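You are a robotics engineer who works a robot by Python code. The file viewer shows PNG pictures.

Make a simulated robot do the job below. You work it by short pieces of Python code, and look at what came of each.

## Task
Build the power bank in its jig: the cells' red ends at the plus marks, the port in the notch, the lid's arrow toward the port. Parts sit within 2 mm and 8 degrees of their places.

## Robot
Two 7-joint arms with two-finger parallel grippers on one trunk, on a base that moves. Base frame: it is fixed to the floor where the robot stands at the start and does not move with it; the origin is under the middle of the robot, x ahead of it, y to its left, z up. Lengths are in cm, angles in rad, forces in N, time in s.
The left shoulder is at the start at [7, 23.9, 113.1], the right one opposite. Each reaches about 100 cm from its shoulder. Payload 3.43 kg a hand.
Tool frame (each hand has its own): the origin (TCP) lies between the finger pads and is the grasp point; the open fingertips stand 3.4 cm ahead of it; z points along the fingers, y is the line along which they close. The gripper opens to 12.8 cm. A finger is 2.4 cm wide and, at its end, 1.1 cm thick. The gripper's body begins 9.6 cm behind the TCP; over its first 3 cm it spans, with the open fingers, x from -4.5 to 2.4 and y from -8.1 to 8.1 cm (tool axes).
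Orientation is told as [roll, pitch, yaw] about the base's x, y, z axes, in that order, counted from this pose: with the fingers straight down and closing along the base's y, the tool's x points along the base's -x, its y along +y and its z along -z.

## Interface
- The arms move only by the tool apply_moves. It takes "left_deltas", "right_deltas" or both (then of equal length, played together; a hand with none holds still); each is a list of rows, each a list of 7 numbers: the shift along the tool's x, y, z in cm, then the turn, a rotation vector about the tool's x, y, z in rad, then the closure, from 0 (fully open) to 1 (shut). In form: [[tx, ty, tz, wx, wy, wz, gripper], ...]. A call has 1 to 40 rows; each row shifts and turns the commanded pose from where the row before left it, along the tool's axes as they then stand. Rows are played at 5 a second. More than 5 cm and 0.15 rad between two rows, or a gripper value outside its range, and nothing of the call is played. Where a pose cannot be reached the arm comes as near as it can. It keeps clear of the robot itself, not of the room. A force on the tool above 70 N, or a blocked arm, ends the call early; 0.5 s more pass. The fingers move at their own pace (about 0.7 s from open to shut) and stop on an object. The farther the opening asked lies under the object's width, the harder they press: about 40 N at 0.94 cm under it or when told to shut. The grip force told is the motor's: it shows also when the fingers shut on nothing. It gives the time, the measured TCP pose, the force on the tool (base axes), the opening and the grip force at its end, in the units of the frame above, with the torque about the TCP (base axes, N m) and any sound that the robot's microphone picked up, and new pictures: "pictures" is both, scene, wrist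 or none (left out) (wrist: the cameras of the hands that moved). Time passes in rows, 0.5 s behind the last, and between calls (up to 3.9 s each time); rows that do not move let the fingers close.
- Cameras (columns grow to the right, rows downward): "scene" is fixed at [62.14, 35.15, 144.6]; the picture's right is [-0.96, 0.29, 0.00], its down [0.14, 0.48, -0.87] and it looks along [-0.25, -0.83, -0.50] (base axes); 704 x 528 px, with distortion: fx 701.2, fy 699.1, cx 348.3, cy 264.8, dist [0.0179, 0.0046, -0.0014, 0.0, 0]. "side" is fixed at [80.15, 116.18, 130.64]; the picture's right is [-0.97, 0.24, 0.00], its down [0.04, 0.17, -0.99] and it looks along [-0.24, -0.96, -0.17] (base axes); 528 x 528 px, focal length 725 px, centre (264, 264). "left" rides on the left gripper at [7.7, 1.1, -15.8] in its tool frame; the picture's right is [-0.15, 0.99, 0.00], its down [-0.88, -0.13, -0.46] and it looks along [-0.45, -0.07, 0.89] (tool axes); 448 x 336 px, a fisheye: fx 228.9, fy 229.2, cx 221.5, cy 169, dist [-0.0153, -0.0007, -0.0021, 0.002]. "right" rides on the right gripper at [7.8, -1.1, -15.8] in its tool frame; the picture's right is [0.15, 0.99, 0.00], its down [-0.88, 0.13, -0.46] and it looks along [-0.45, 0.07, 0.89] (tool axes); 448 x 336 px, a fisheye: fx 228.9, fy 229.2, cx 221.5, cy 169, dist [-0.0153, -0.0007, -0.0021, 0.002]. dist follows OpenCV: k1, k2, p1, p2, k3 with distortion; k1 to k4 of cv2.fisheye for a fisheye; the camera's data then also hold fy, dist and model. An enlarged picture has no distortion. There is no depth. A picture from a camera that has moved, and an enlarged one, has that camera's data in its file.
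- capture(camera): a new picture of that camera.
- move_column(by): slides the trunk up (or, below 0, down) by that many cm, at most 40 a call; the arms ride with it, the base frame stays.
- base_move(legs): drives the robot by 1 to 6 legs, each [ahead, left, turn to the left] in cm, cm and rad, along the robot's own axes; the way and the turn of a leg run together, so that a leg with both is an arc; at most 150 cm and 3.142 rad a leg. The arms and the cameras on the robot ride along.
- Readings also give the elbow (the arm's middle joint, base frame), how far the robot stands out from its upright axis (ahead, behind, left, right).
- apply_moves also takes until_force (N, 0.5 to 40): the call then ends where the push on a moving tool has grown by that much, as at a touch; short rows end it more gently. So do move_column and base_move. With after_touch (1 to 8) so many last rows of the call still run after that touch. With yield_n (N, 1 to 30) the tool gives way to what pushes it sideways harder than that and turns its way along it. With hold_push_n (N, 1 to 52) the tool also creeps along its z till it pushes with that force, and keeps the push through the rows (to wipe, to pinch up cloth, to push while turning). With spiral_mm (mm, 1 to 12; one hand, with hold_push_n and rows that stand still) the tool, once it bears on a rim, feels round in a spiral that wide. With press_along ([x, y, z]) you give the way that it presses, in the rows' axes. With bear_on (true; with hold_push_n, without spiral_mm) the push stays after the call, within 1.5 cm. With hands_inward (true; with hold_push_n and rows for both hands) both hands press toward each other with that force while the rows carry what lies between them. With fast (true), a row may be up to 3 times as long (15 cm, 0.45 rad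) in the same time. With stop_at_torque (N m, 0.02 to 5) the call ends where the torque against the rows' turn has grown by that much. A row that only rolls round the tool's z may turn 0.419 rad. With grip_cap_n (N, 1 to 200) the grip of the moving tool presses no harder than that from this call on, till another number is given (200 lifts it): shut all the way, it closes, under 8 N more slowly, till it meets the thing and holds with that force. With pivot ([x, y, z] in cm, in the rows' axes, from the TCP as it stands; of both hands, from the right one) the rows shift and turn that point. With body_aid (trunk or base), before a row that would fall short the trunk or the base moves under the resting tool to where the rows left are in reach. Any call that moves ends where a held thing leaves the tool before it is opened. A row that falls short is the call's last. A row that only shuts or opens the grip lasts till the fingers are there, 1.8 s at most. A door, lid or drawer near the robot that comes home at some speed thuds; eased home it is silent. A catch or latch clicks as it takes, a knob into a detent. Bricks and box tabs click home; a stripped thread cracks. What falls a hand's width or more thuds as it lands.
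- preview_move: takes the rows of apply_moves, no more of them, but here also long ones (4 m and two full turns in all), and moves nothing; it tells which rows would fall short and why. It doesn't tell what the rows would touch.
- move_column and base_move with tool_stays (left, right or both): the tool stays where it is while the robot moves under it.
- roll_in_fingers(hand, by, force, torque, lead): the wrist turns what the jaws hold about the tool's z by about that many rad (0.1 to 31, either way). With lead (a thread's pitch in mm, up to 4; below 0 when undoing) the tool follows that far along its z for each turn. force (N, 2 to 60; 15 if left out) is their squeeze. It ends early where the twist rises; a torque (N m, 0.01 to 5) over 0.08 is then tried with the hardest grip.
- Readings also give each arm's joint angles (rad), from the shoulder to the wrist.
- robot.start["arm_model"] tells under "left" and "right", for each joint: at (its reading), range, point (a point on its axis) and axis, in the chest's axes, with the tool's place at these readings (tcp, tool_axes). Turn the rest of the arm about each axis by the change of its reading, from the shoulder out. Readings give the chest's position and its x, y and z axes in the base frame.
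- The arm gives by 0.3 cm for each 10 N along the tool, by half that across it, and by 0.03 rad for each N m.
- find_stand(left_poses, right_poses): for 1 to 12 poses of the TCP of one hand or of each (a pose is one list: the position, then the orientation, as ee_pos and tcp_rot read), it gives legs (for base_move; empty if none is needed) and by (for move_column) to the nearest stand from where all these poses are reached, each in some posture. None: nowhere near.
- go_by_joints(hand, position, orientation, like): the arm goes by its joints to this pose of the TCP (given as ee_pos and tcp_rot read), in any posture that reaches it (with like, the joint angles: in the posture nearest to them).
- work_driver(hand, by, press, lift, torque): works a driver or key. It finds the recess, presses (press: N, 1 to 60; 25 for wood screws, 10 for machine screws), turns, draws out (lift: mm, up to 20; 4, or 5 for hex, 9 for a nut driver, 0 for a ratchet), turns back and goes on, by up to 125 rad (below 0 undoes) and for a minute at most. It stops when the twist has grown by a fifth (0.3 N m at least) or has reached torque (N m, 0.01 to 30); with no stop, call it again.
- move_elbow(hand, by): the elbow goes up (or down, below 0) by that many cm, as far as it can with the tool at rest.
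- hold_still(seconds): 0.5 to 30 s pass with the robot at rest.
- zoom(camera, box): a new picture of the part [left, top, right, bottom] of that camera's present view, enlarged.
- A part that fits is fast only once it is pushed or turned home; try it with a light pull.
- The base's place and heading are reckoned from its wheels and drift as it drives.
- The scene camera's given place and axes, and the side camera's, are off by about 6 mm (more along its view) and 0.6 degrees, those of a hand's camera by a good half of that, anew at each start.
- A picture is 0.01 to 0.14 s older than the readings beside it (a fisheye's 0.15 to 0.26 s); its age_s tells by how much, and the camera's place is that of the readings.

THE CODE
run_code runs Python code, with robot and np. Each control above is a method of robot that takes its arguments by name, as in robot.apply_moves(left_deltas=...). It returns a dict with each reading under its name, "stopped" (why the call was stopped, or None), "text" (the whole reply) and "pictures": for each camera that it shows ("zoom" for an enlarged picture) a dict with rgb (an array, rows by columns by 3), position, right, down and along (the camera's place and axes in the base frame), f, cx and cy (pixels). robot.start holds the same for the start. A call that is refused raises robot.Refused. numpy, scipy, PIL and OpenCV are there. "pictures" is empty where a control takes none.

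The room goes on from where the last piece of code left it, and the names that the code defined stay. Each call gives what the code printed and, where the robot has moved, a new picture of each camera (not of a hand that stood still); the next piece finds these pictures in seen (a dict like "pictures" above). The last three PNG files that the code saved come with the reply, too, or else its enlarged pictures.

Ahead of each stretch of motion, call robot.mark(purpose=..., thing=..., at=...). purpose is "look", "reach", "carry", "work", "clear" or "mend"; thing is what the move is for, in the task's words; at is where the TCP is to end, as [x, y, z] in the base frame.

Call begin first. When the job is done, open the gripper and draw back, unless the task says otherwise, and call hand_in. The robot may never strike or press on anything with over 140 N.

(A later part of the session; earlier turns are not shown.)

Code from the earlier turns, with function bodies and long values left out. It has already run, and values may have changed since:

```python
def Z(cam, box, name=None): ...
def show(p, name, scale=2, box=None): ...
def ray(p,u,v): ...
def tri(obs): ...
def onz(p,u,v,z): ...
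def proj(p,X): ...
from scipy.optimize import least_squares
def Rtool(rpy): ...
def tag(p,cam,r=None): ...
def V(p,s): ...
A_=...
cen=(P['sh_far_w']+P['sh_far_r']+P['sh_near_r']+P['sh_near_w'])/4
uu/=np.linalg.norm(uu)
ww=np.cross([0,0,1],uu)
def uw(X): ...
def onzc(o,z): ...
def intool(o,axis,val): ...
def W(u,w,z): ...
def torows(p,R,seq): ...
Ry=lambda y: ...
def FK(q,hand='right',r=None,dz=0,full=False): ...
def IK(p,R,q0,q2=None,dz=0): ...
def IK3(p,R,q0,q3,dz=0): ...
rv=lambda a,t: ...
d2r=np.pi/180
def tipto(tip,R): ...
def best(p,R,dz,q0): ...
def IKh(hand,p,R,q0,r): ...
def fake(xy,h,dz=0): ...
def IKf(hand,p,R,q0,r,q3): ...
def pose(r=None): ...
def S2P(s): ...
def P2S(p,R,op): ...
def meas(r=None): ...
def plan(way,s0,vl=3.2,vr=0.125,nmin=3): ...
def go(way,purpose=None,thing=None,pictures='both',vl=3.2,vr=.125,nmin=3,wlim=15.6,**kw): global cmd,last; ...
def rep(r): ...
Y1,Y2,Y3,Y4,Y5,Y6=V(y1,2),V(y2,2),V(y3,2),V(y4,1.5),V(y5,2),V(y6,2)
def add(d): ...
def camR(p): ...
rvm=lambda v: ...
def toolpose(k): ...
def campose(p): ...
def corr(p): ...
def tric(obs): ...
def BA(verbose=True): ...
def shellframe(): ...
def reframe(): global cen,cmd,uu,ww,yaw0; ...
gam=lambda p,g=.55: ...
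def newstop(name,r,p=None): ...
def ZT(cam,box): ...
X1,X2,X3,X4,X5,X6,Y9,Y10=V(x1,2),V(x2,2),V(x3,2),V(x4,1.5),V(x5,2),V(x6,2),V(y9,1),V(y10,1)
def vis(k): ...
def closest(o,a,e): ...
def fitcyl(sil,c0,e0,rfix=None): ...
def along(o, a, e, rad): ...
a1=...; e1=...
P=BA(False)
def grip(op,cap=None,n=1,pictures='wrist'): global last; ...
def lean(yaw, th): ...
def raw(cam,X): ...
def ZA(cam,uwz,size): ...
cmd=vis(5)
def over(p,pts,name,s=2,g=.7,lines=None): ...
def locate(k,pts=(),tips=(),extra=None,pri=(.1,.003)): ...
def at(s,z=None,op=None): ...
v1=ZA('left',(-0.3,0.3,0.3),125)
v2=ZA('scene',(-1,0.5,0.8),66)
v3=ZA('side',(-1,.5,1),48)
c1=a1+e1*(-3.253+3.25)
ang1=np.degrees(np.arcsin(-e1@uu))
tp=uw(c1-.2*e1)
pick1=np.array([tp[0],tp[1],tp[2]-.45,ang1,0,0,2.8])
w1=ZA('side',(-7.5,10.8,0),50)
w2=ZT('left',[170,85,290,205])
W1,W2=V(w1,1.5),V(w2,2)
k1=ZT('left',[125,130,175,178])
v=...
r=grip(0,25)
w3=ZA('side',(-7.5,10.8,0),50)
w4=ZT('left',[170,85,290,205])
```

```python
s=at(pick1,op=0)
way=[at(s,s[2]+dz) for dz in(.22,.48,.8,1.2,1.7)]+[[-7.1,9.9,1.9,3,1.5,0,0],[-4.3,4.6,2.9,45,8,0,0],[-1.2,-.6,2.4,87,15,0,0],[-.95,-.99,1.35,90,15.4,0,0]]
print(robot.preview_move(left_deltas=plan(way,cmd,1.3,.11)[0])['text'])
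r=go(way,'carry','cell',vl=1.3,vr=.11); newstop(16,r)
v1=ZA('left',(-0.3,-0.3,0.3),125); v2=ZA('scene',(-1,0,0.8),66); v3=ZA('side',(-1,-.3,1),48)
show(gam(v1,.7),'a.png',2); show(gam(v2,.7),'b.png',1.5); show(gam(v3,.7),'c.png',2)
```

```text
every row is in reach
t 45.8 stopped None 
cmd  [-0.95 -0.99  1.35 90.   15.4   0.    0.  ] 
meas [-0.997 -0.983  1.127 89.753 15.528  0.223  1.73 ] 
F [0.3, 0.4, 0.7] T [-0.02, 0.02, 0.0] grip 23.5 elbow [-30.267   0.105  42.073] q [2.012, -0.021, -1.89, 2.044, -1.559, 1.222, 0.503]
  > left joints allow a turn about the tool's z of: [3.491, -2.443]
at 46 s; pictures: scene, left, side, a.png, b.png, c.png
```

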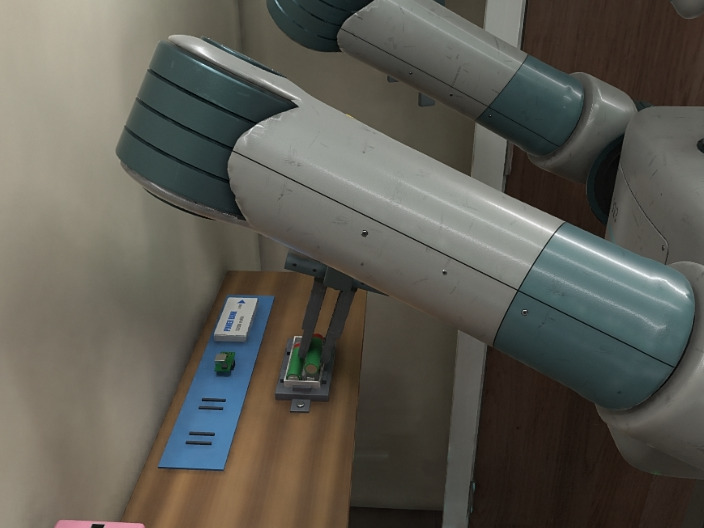

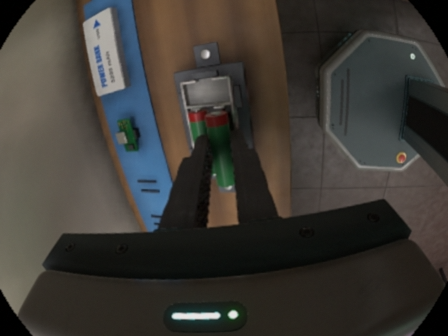

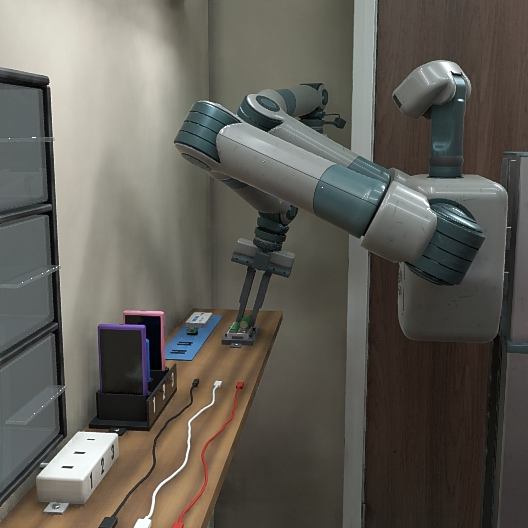

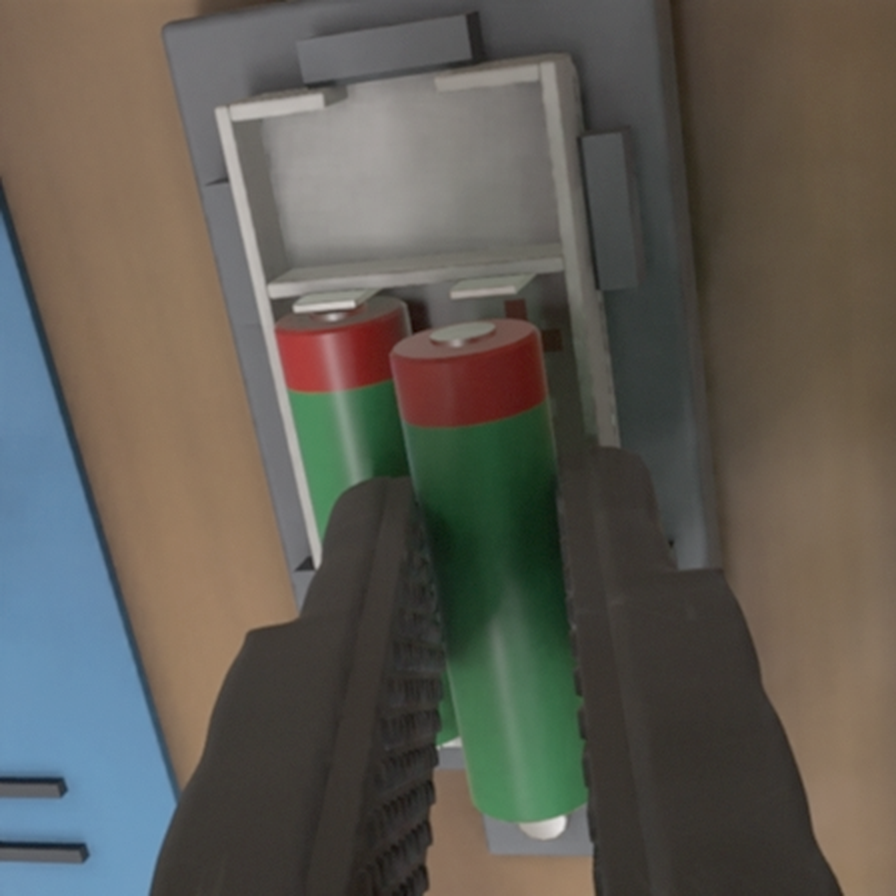

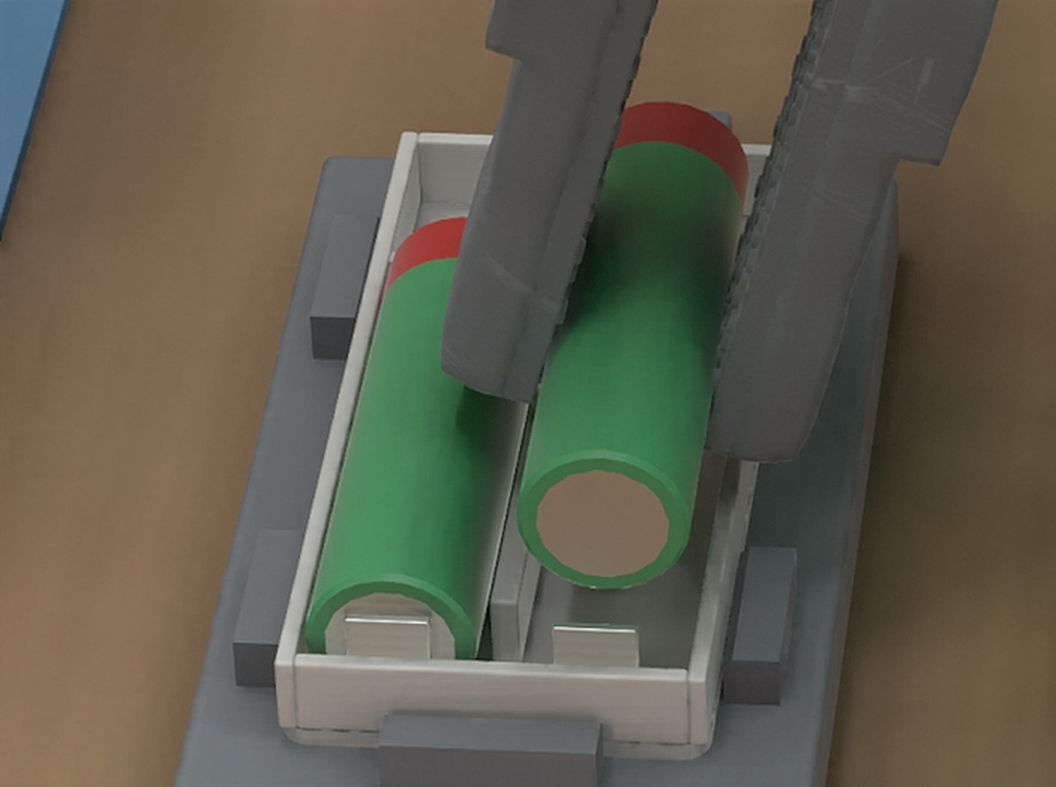

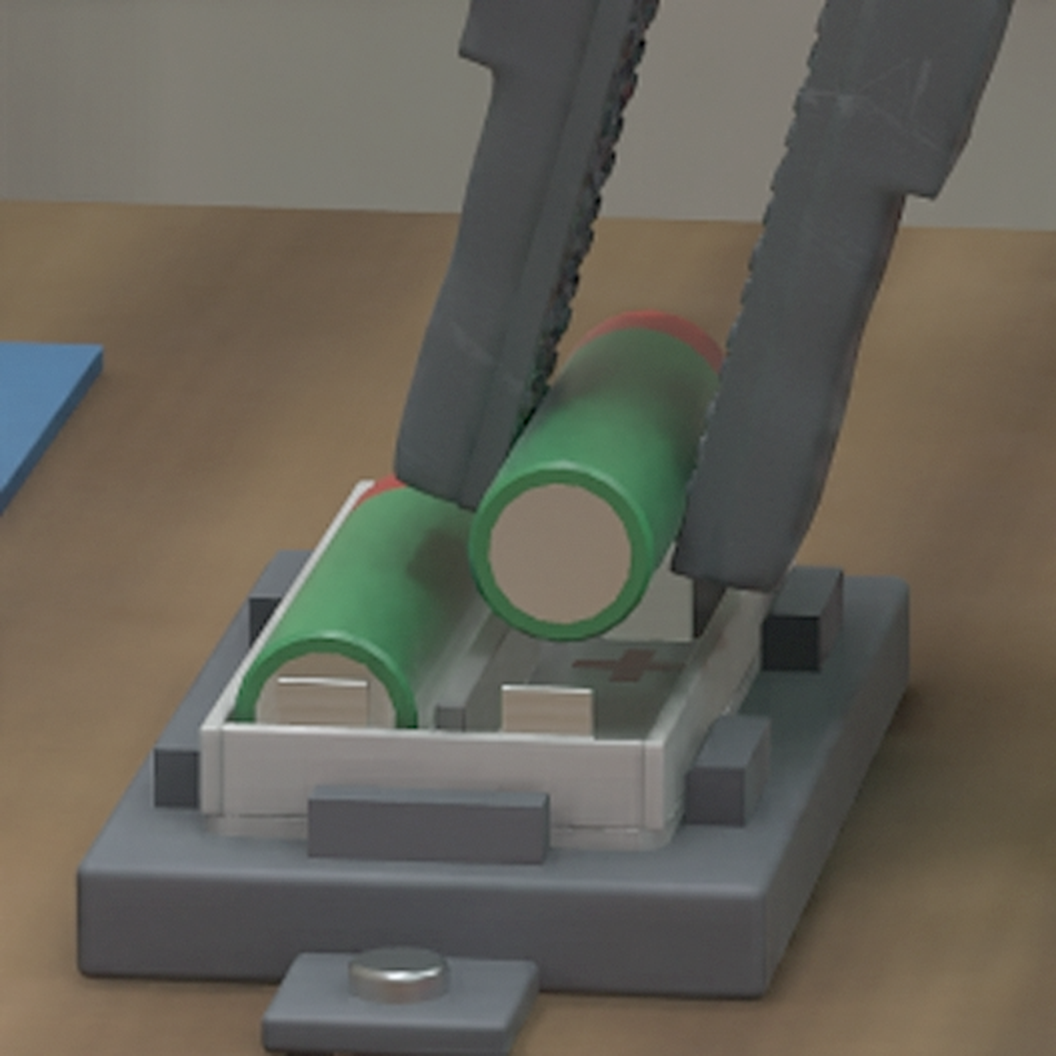

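```python
V1,V2,V3=V(v1,2),V(v2,1.5),V(v3,2)
SHN=[n for n in P if n.split('_')[0] in('sh','plus','notch','pr','pw','mr','mw','rib')]
SH0={n:uw(P[n]) for n in SHN}; shp=np.zeros(3)
def SW(x,s=None):
    s=shp if s is None else s; c_,s_=np.cos(s[2]*d2r),np.sin(s[2]*d2r); return W(s[0]+c_*x[0]-s_*x[1],s[1]+s_*x[0]+c_*x[1],x[2])
def fitshell(obs):
    global shp
    s=least_squares(lambda x:np.concatenate([proj(corr(o[0]),SW(SH0[n],x))-o[1:] for n,o in obs]),shp); shp=s.x; print('shell',shp,s.fun.round(1))
    for n in SHN: P[n]=SW(SH0[n])
fitshell([('sh_far_w',V2(402,132)),('mw_top_w',V2(346,616)),('mw_top_r',V2(430,618)),('mr_top_w',V2(553,625)),('mr_top_r',V2(638,627)),('sh_near_w',V2(275,664)),('sh_near_r',V2(709,681)),
('sh_far_w',V3(357,481)),('sh_near_w',V3(201,727)),('sh_near_r',V3(665,741)),('mw_top_w',V3(278,677)),('mw_top_r',V3(368,680)),('mr_top_w',V3(502,685)),('mr_top_r',V3(593,688))])
v=locate(16,[('sh_far_w',V1(214,107)),('sh_far_r',V1(555,61)),('notch_w',V1(323,91)),('notch_r',V1(434,76)),('pw_top_w',V1(293,307)),('pw_top_r',V1(356,302)),('pr_top_w',V1(451,295)),('pr_top_r',V1(518,289)),('rb2',V1(60,797)),('rc2',V1(83,863))],[([-1.17,.94,3.36],V3(671,571)),([-1.17,-.94,3.36],V2(531,403))])
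m,e=tric([V2(603,523),V3(560,553)]); print('minus face',uw(m),e)
print('plate check',uw(tric([V2(595.5,626),V3(547.5,686.5)])[0]),uw((P['mr_top_w']+P['mr_top_r'])/2))
a,e,_=fitcyl([V1(401,420),V1(548,398),V1(470,795),V1(445,660),V2(742,205),V2(692,510),V2(528,450),V2(548,365),V3(570,357),V3(490,490),V3(668,545)],W(-1.2,-1.1,1.7),uu,.9)
print(uw(a),'yaw',np.degrees(e@ww),'pitch',np.degrees(e[2]))
for nm,s in[('band',along(V1(475,423),a,e,.9)-2.35),('nub',along(V1(462,331),a,e,0)-3.25),('minus',along(V1(530,821),a,e,.83)+3.25),('m2',along(V2(603,523),a,e,0)+3.25),('band2',along(V2(660,141),a,e,.9)-2.35)]: print(nm,uw(a+s*e))
print('goal',uw(SW([-1.155,-1.105,0])))
```

```text
shell [ 0.017  0.008 -0.285] [-0.1  0.1  0.3  0.9 -0.3  1.1  0.8 -0.3 -0.8 -0.1  0.4  0.3 -2.1 -1.9  0.7  0.4 -0.   0.5 -0.4 -0.2  1.   0.4  0.7 -0.1  0.7 -0.  -0.4 -0.6]
loc res [ -9.2  -5.6   0.1  46.3 -37.3  53.9  -0.8 -28.7  10.8  13.8   2.9 -13.9   7.4  -0.7  -8.3 -16.3  -8.3  -8.   -6.9   2.   -6.9  10.6  15.1  44.
  10.3  31.1  12.5  -9.3  15.7 -11.9]
vis [-0.861 -1.601  1.341 97.762 17.756 12.396  1.73 ]
minus face [-4.464 -1.195  1.793] [0.0, 0.0]
plate check [-4.519 -1.077  0.453] [-4.526 -1.077  0.463]
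cyl res [-0.144  0.261  0.013 -0.054  0.069  0.065  0.008 -0.044  0.014  0.34  -0.258]
[-1.2   -0.877  0.227] yaw -2.7391705250488765 pitch 17.54802785939721
band [-0.698 -0.902  0.389]
nub [-0.9   -0.892  0.324]
minus [-5.259 -0.673 -1.08 ]
m2 [ 0.961 -0.986  0.923]
band2 [-0.105 -0.932  0.58 ]
goal [-1.144 -1.091  0.   ]
at 46 s; pictures: none, as the robot has not moved
```

```python
v=locate(16,[('sh_far_w',V1(214,107)),('sh_far_r',V1(555,61)),('notch_w',V1(323,91)),('notch_r',V1(434,76)),('pw_top_w',V1(293,307)),('pw_top_r',V1(356,302)),('pr_top_w',V1(451,295)),('pr_top_r',V1(518,289))],[([-1.17,.94,3.36],V3(671,571)),([-1.17,-.94,3.36],V2(531,403))])
a,e,_=fitcyl([V1(401,420),V1(548,398),V1(470,795),V1(445,660),V2(742,205),V2(692,510),V2(528,450),V2(548,365),V3(570,357),V3(490,490),V3(668,545)],W(-1.2,-1.1,1.7),uu,.9)
print(uw(a),'yaw',np.degrees(e@ww),'pitch',np.degrees(e[2]))
for nm,s in[('band',along(V1(475,423),a,e,.9)-2.35),('nub',along(V1(462,331),a,e,0)-3.25),('minus',along(V1(530,821),a,e,.83)+3.25),('m2',along(V2(603,523),a,e,0)+3.25),('band2',along(V2(660,141),a,e,.9)-2.35)]: print(nm,uw(a+s*e))
```

```text
loc res [ 0.1  0.   0.4 -0.   0.1 -0.1  0.4 -1.1 -0.1 -0.8 -0.1  0.3  0.4 -0.3  0.6  0.3 -0.3  1.2 -0.3 -0.1 -0.9  0.6 -0.3 -0.5 -0.1  0.4]
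vis [-1.01  -1.046  1.256 89.731 15.47   0.204  1.73 ]
cyl res [ 0.023  0.015  0.022  0.025 -0.005  0.009  0.009 -0.024 -0.011 -0.018  0.008]
[-1.2   -1.2    1.821] yaw 0.00563221856333857 pitch -0.5733777369225912
band [-1.165 -1.2    1.821]
nub [-1.172 -1.2    1.821]
minus [-1.142 -1.2    1.82 ]
m2 [-1.29  -1.2    1.822]
band2 [-1.258 -1.2    1.822]
at 46 s; pictures: none, as the robot has not moved
```

```python
cmd[:6]=v[:6]
tgt=cmd+[.03,.11,0,-.2,0,0,0]
r=go([at(tgt,1.1),at(tgt,.85),at(tgt,.36)],'carry','cell',vl=.16,until_force=3); newstop(17,r)
v1=ZA('left',(-0.3,-0.3,0.3),125); v2=ZA('scene',(-1,0,0.8),66); v3=ZA('side',(-1,-.3,1),48)
show(gam(v1,.7),'a.png',2); show(gam(v2,.7),'b.png',1.5); show(gam(v3,.7),'c.png',2)
```

```text
t 47.7 stopped None 
cmd  [-0.98  -0.936  0.36  89.531 15.47   0.204  0.   ] 
meas [-1.084 -0.866  0.297 89.753 15.528  0.223  1.73 ] 
F [0.1, 0.5, 0.3] T [-0.01, 0.02, -0.01] grip 23.4 elbow [-30.292   0.427  41.383] q [1.998, -0.026, -1.902, 2.042, -1.576, 1.216, 0.51]
  > left joints allow a turn about the tool's z of: [3.491, -2.443]
at 48 s; pictures: scene, left, side, a.png, b.png, c.png
```

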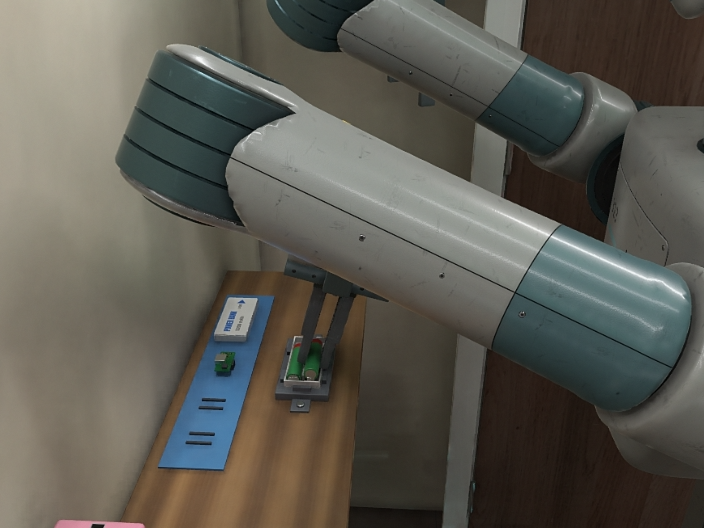

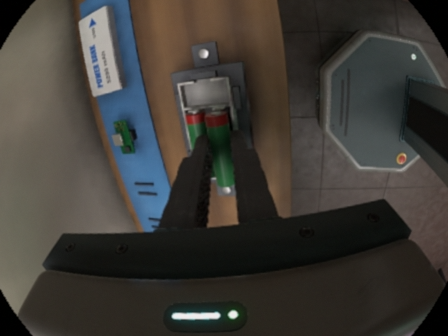

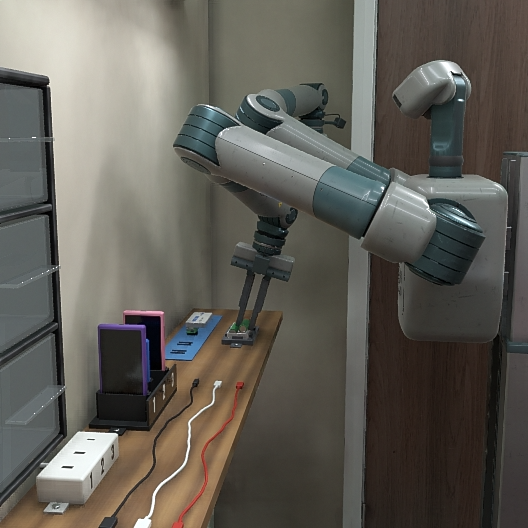

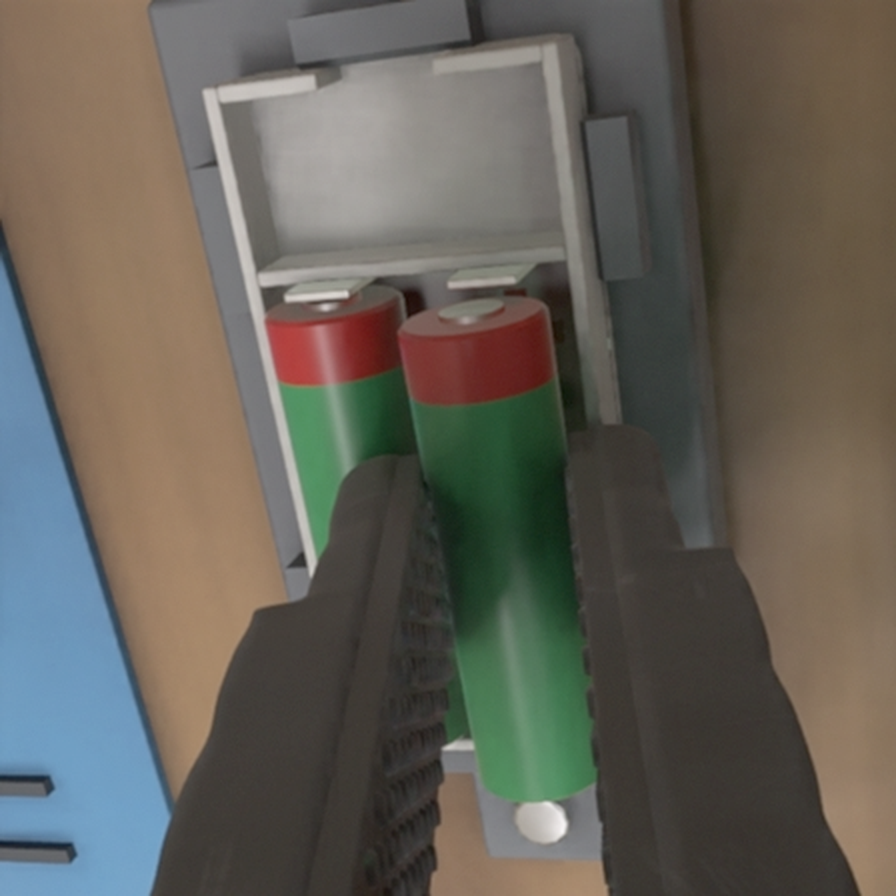

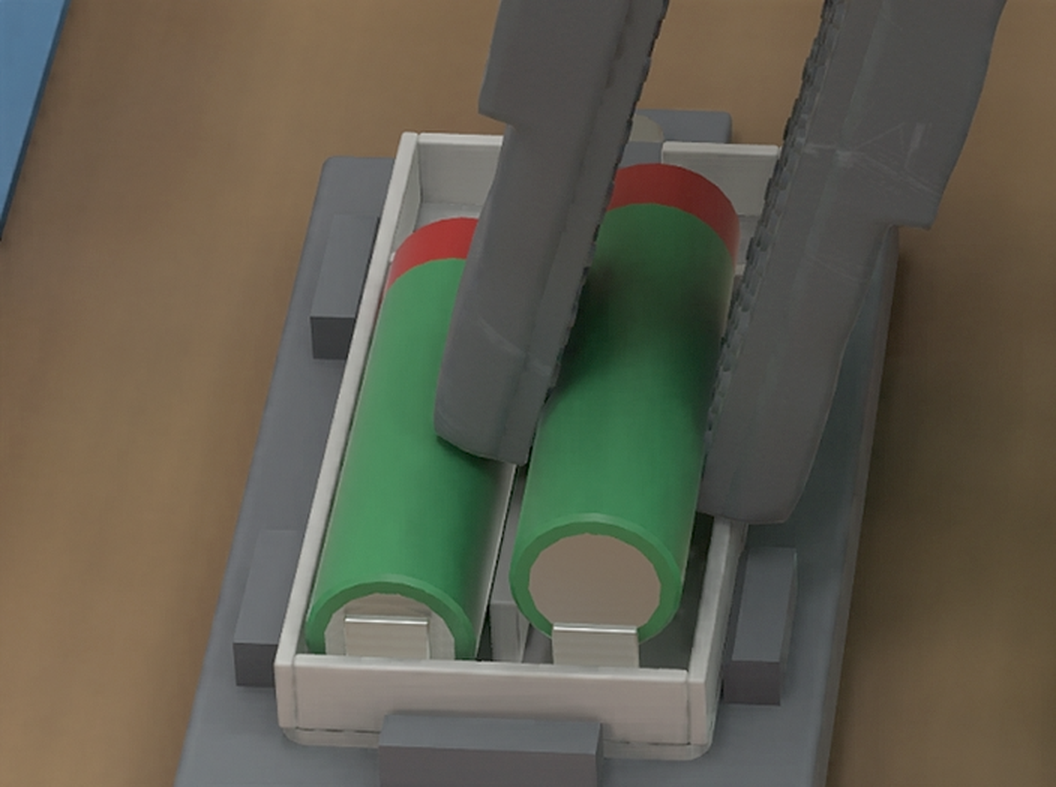

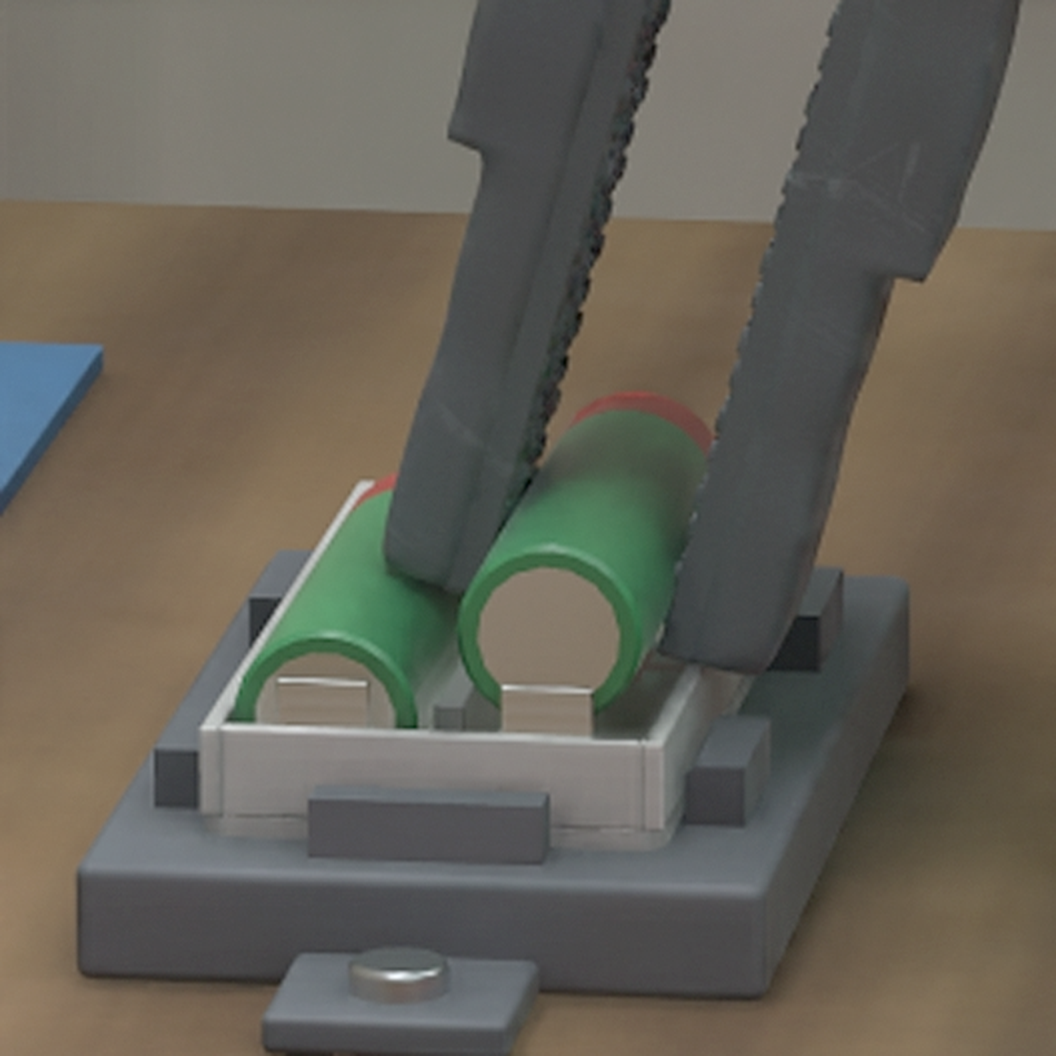

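```python
robot.mark(purpose='clear',thing='cell',at=[float(x) for x in S2P(cmd)[0]])
r=grip(2.2,pictures='both'); newstop(18,r)
v2=ZA('scene',(-1,0,0.8),66); v3=ZA('side',(-1,-.3,1),48)
show(gam(v2,.7),'b.png',1.5); show(gam(v3,.7),'c.png',2)
```

```text
t 48.7 stopped None 
cmd  [-0.98  -0.936  0.36  89.531 15.47   0.204  2.2  ] 
meas [-0.894 -0.872  0.446 89.745 15.471  0.279  2.23 ] 
F [0.6, 0.4, 0.2] T [-0.01, 0.02, -0.01] grip 0.0 elbow [-29.836   0.492  41.053] q [1.997, -0.028, -1.902, 2.039, -1.573, 1.218, 0.506]
  > left joints allow a turn about the tool's z of: [3.491, -2.443]
at 49 s; pictures: scene, left, side, b.png, c.png
```

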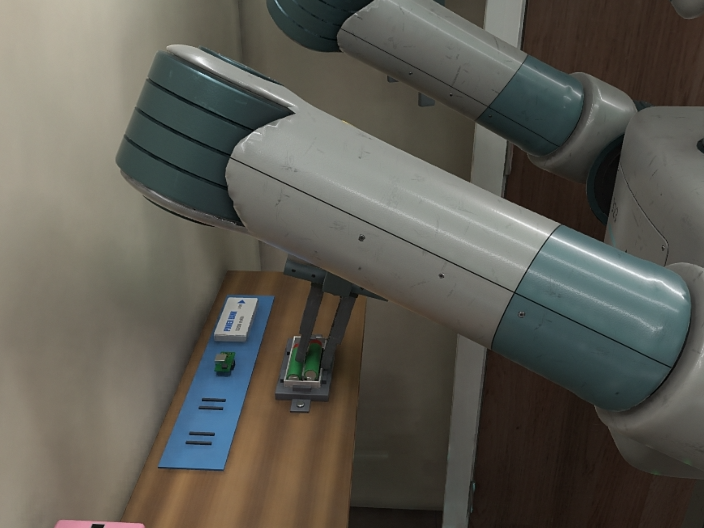

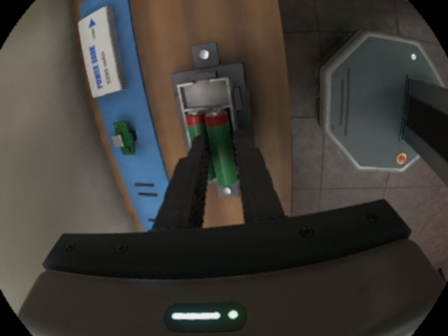

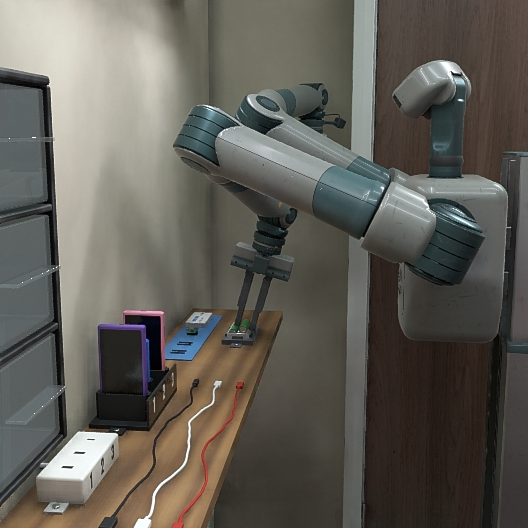

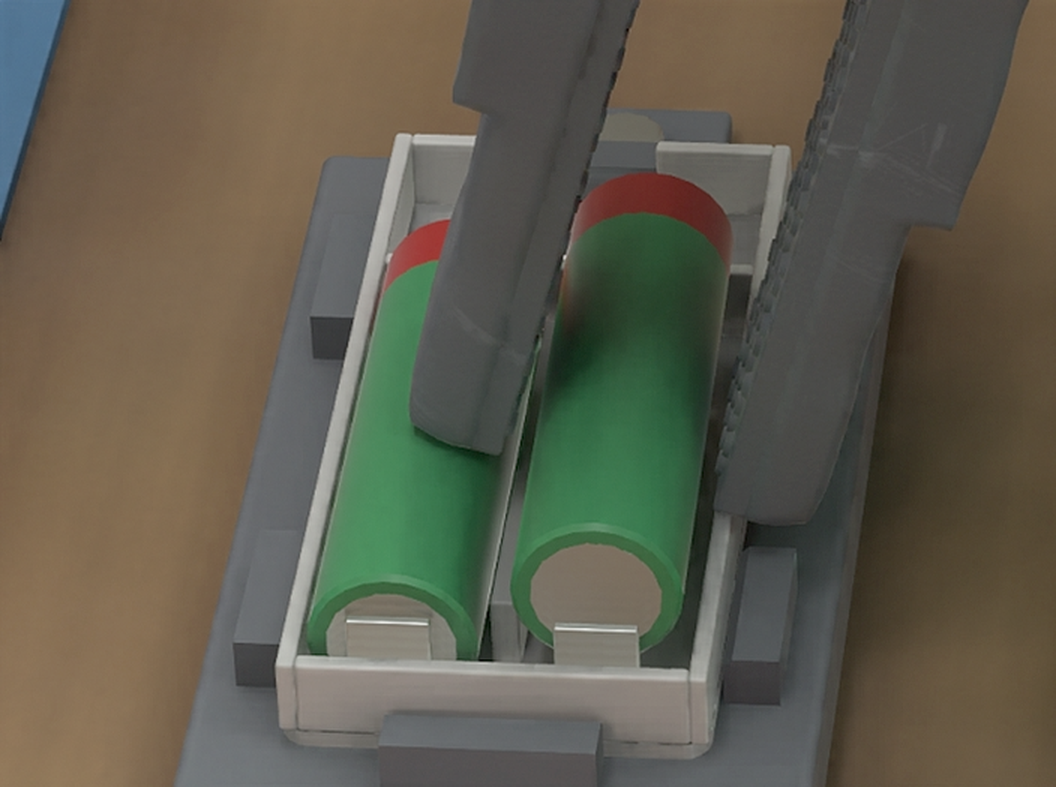

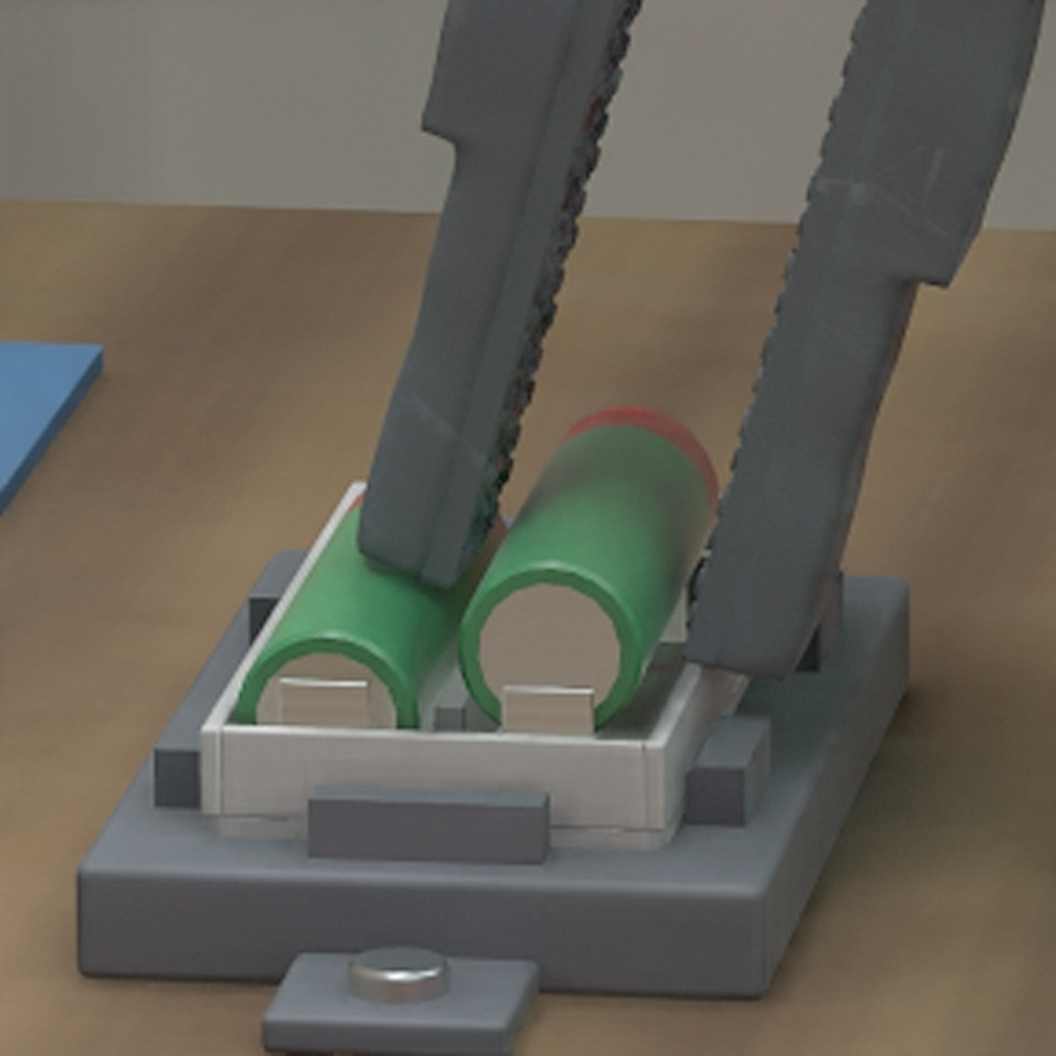

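```python
r=go([[-1.0,-1.2,1.3,89.6,15,0,2.2],[-1.05,-1.38,2.3,90,11,0,2.2],[-1.13,-1.2,2.6,90,5,0,1.0],[-1.13,-1.1,2.1,90,0,0,0]],'work','cell',vl=.9,vr=.06,pictures='none')
r=go([[-1.13,-1.1,0.3,90,0,0,0]],'work','cell',vl=.18,until_force=20); newstop(19,r)
v1=ZA('left',(-0.3,-0.3,0.3),125); v2=ZA('scene',(-1,0,0.8),66); v3=ZA('side',(-1,-.3,1),48)
show(gam(v1,.7),'a.png',2); show(gam(v2,.7),'b.png',1.5); show(gam(v3,.7),'c.png',2)
```

```text
t 50.7 stopped None 
cmd  [-1.13 -1.1   2.1  90.    0.    0.    0.  ] 
meas [-1.129 -1.145  2.123 89.792  0.229 -0.058  0.   ] 
F [0.8, -0.1, 0.3] T [0.01, 0.02, -0.03] grip 2.0 elbow [-33.179   1.594  39.093] q [1.93, 0.056, -1.827, 1.88, -1.295, 1.25, 0.204]
  > left joints allow a turn about the tool's z of: [3.142, -3.316]
t 53.2 stopped None 
cmd  [-1.13 -1.1   0.3  90.    0.    0.    0.  ] 
meas [-1.2   -1.023  0.783 89.849  0.573 -0.059  0.   ] 
F [-0.1, -0.2, 12.1] T [0.01, 0.04, 0.05] grip 2.3 elbow [-33.312   2.089  38.523] q [1.911, 0.052, -1.843, 1.883, -1.321, 1.236, 0.213]
  > left joints allow a turn about the tool's z of: [3.142, -3.316]
  > heard: snap
at 53 s; pictures: scene, left, side, a.png, b.png, c.png
```

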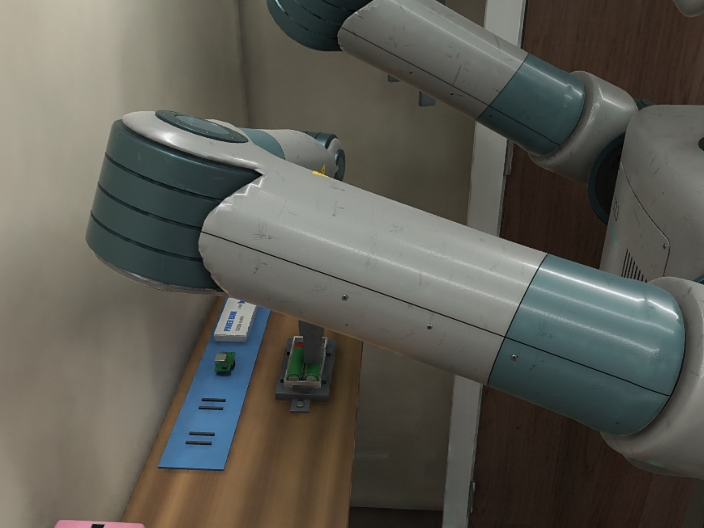

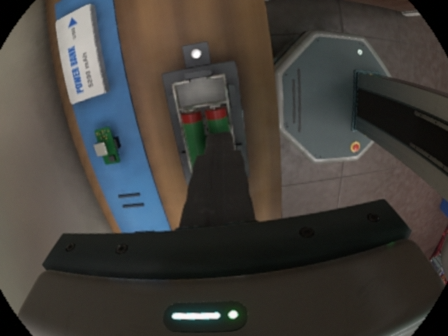

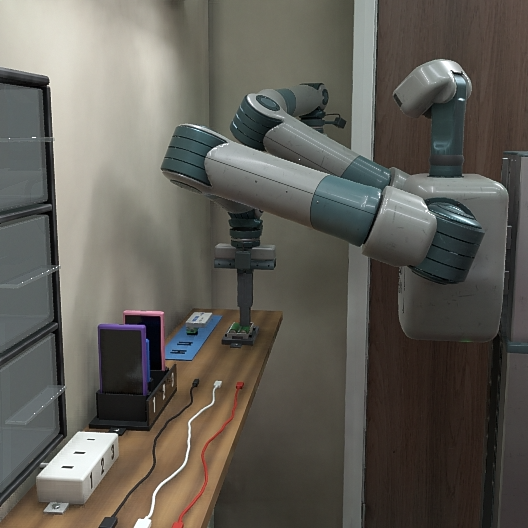

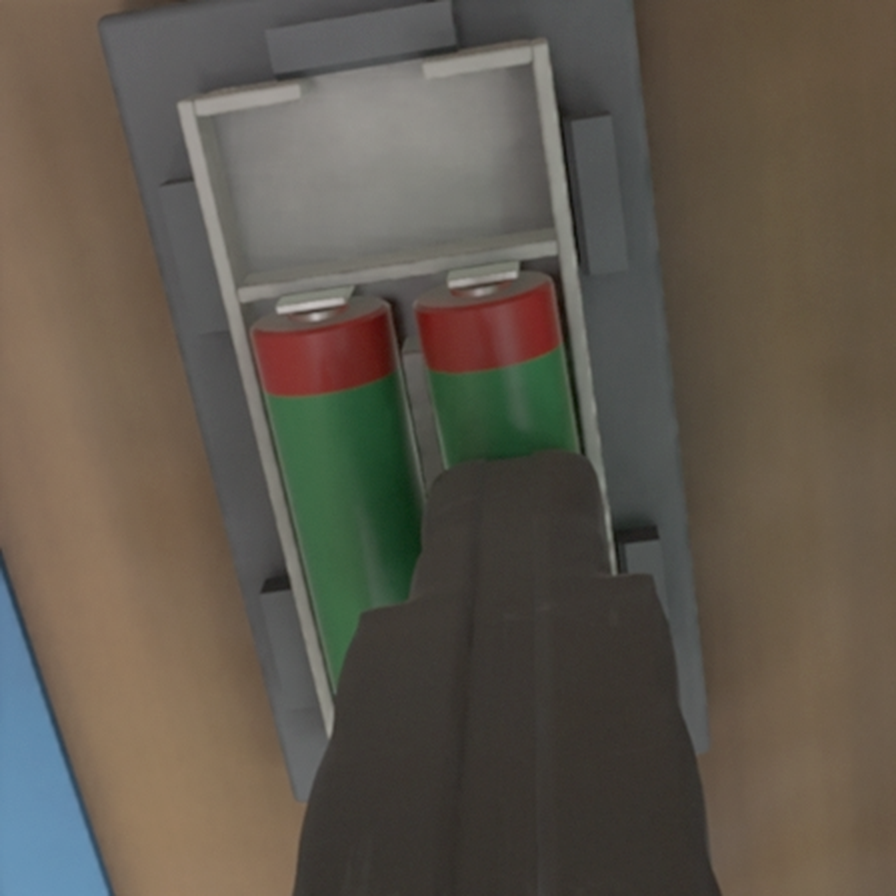

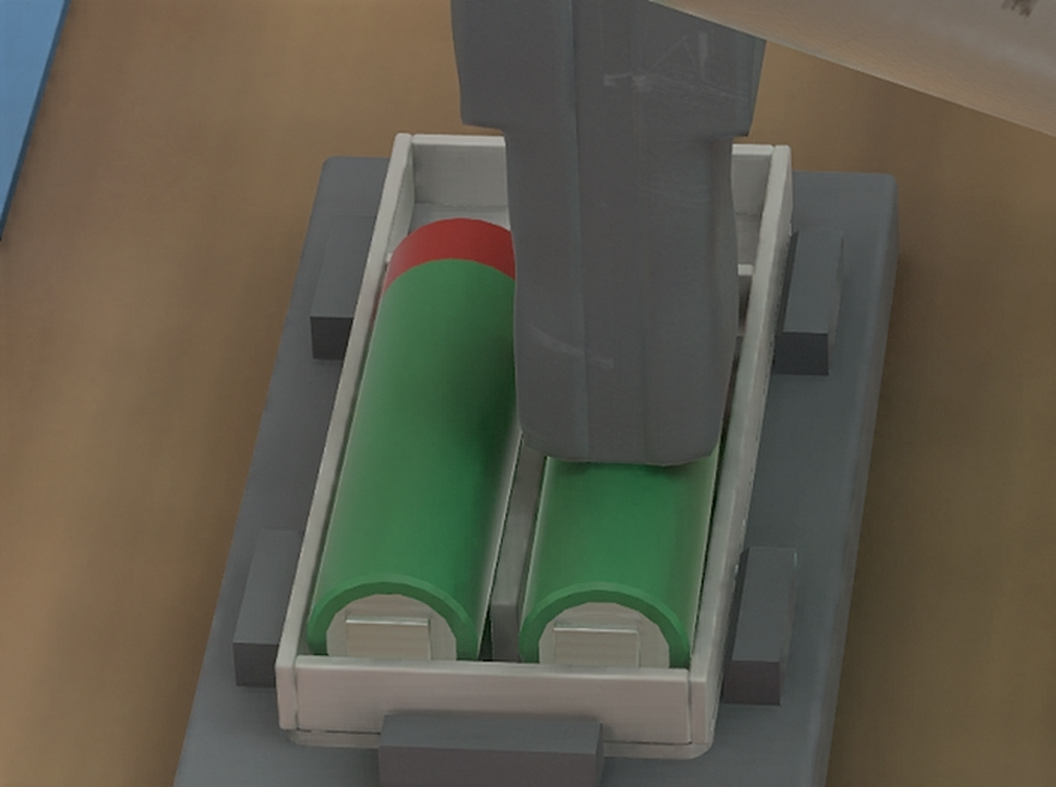

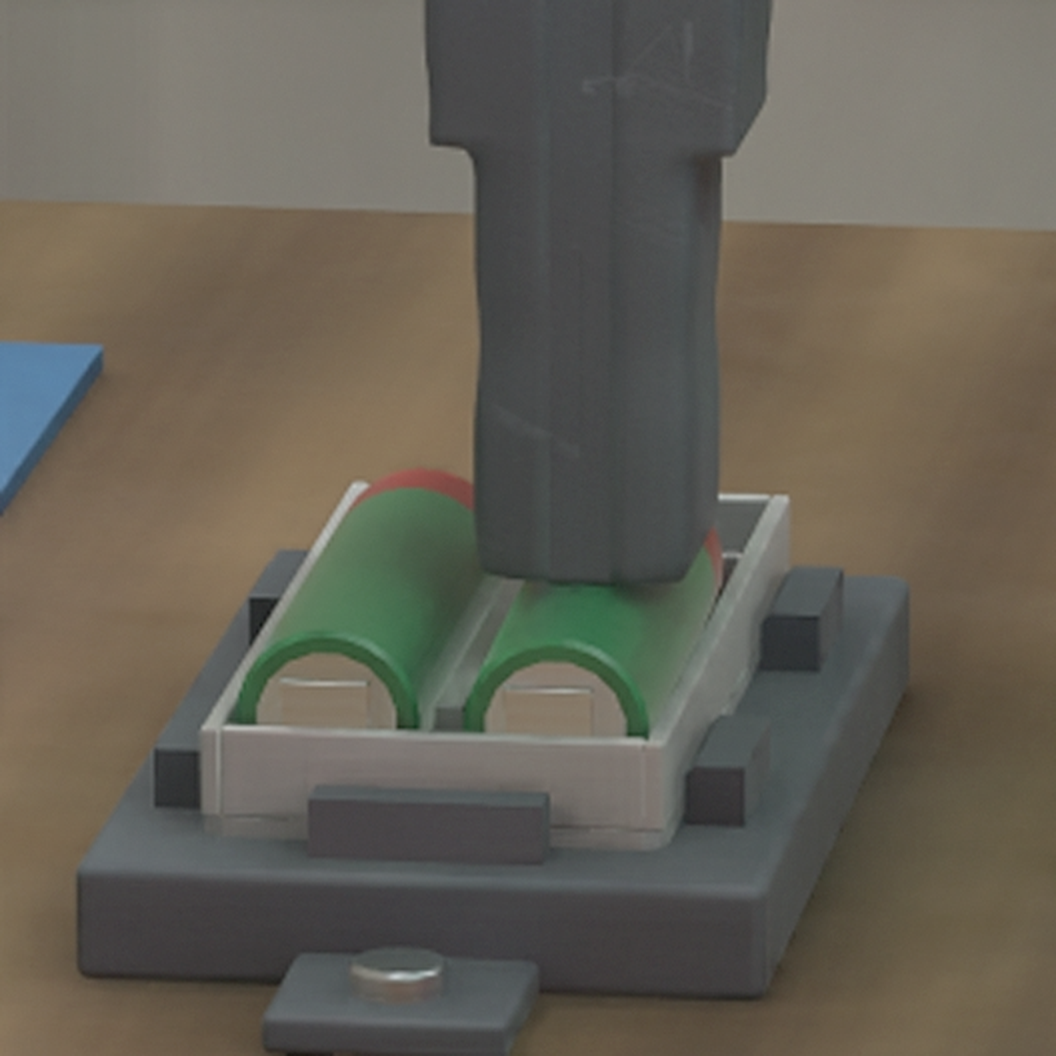

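```python
zt=np.mean([P[n][2] for n in('dot1','dot2','dot3','dot4')]); print('board top',zt-cen[2])
for n,o in [('front',X2(135,330)),('front',X2(690,312)),('rear',X2(120,628)),('rear',X2(675,609)),('-u',X2(106,355)),('-u',X2(96,600)),('+u',X2(715,335)),('+u',X2(697,585)),('front',Y3(270,240)),('front',Y3(428,750)),('rear',Y3(513,197)),('rear',Y3(658,715)),('+u',Y3(290,211)),('+u',Y3(485,178)),('-u',Y3(455,771)),('-u',Y3(640,742))]: print(n,uw(onzc(o,zt)))
print('thick',uw(onzc(A_(470,564),zt)),uw(onzc(A_(470,576),zt-.12)))
for n in('port1','port2','port3','port4','ind1','ind2','ind3','ind4'): print(n,uw(P[n]))
cmd[2]=.3
pickB=np.array([0,12.32,-.14,*lean(180,35),2.2])
way=[[-1.1,-.8,2.2,93,1,0,.3],[-.6,5,3.6,135,19,-8,2.2],[0,11.8,2.8,177,34,0,2.2],at(pickB,1.3)]
print(robot.preview_move(left_deltas=plan(way,cmd,1.6,.125)[0])['text'])
r=go(way,'reach','board with the port',vl=1.6,vr=.125); newstop(20,r)
w1=ZA('side',(0,11.5,0),44); w2=ZA('left',(0,11.2,-.6),90); w3=ZA('scene',(0,11.5,0),60)
show(gam(w1,.7),'a.png',2); show(gam(w2,.7),'b.png',2); show(gam(w3,.7),'c.png',1.5)
```

```text
board top -0.9651202373277528
front [-1.87  12.022 -0.965]
front [ 1.883 12.012 -0.965]
rear [-1.901  9.999 -0.965]
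rear [ 1.91  10.001 -0.965]
-u [-2.061 11.861 -0.965]
-u [-2.073 10.198 -0.965]
+u [ 2.062 11.852 -0.965]
+u [ 2.05  10.161 -0.965]
front [ 1.899 12.005 -0.965]
front [-1.852 12.004 -0.965]
rear [ 1.888  9.984 -0.965]
rear [-1.886  9.982 -0.965]
+u [ 2.064 11.776 -0.965]
+u [ 2.045 10.162 -0.965]
-u [-2.043 11.83  -0.965]
-u [-2.063 10.198 -0.965]
thick [-2.061 11.029 -0.965] [-2.07  11.039 -1.085]
port1 [-0.684 12.221 -0.329]
port2 [-0.689 10.838 -0.316]
port3 [ 0.692 12.221 -0.33 ]
port4 [ 0.676 10.832 -0.313]
ind1 [-1.698 11.052 -0.579]
ind2 [-1.707 10.344 -0.561]
ind3 [-1.01  11.059 -0.603]
ind4 [-1.011 10.355 -0.587]
every row is in reach
t 57.3 stopped None 
cmd  [  0.    12.32   1.3  180.    35.     0.     2.2 ] 
meas [  0.039  12.223   1.336 179.803  34.95   -0.12    2.23 ] 
F [0.1, -0.3, 0.2] T [0.0, -0.02, -0.02] grip 0.2 elbow [-29.159   0.821  40.503] q [1.988, -0.052, -2.025, 1.908, -1.909, 1.253, 2.096]
  > left joints allow a turn about the tool's z of: [4.189, -1.396]
at 57 s; pictures: scene, left, side, a.png, b.png, c.png
```

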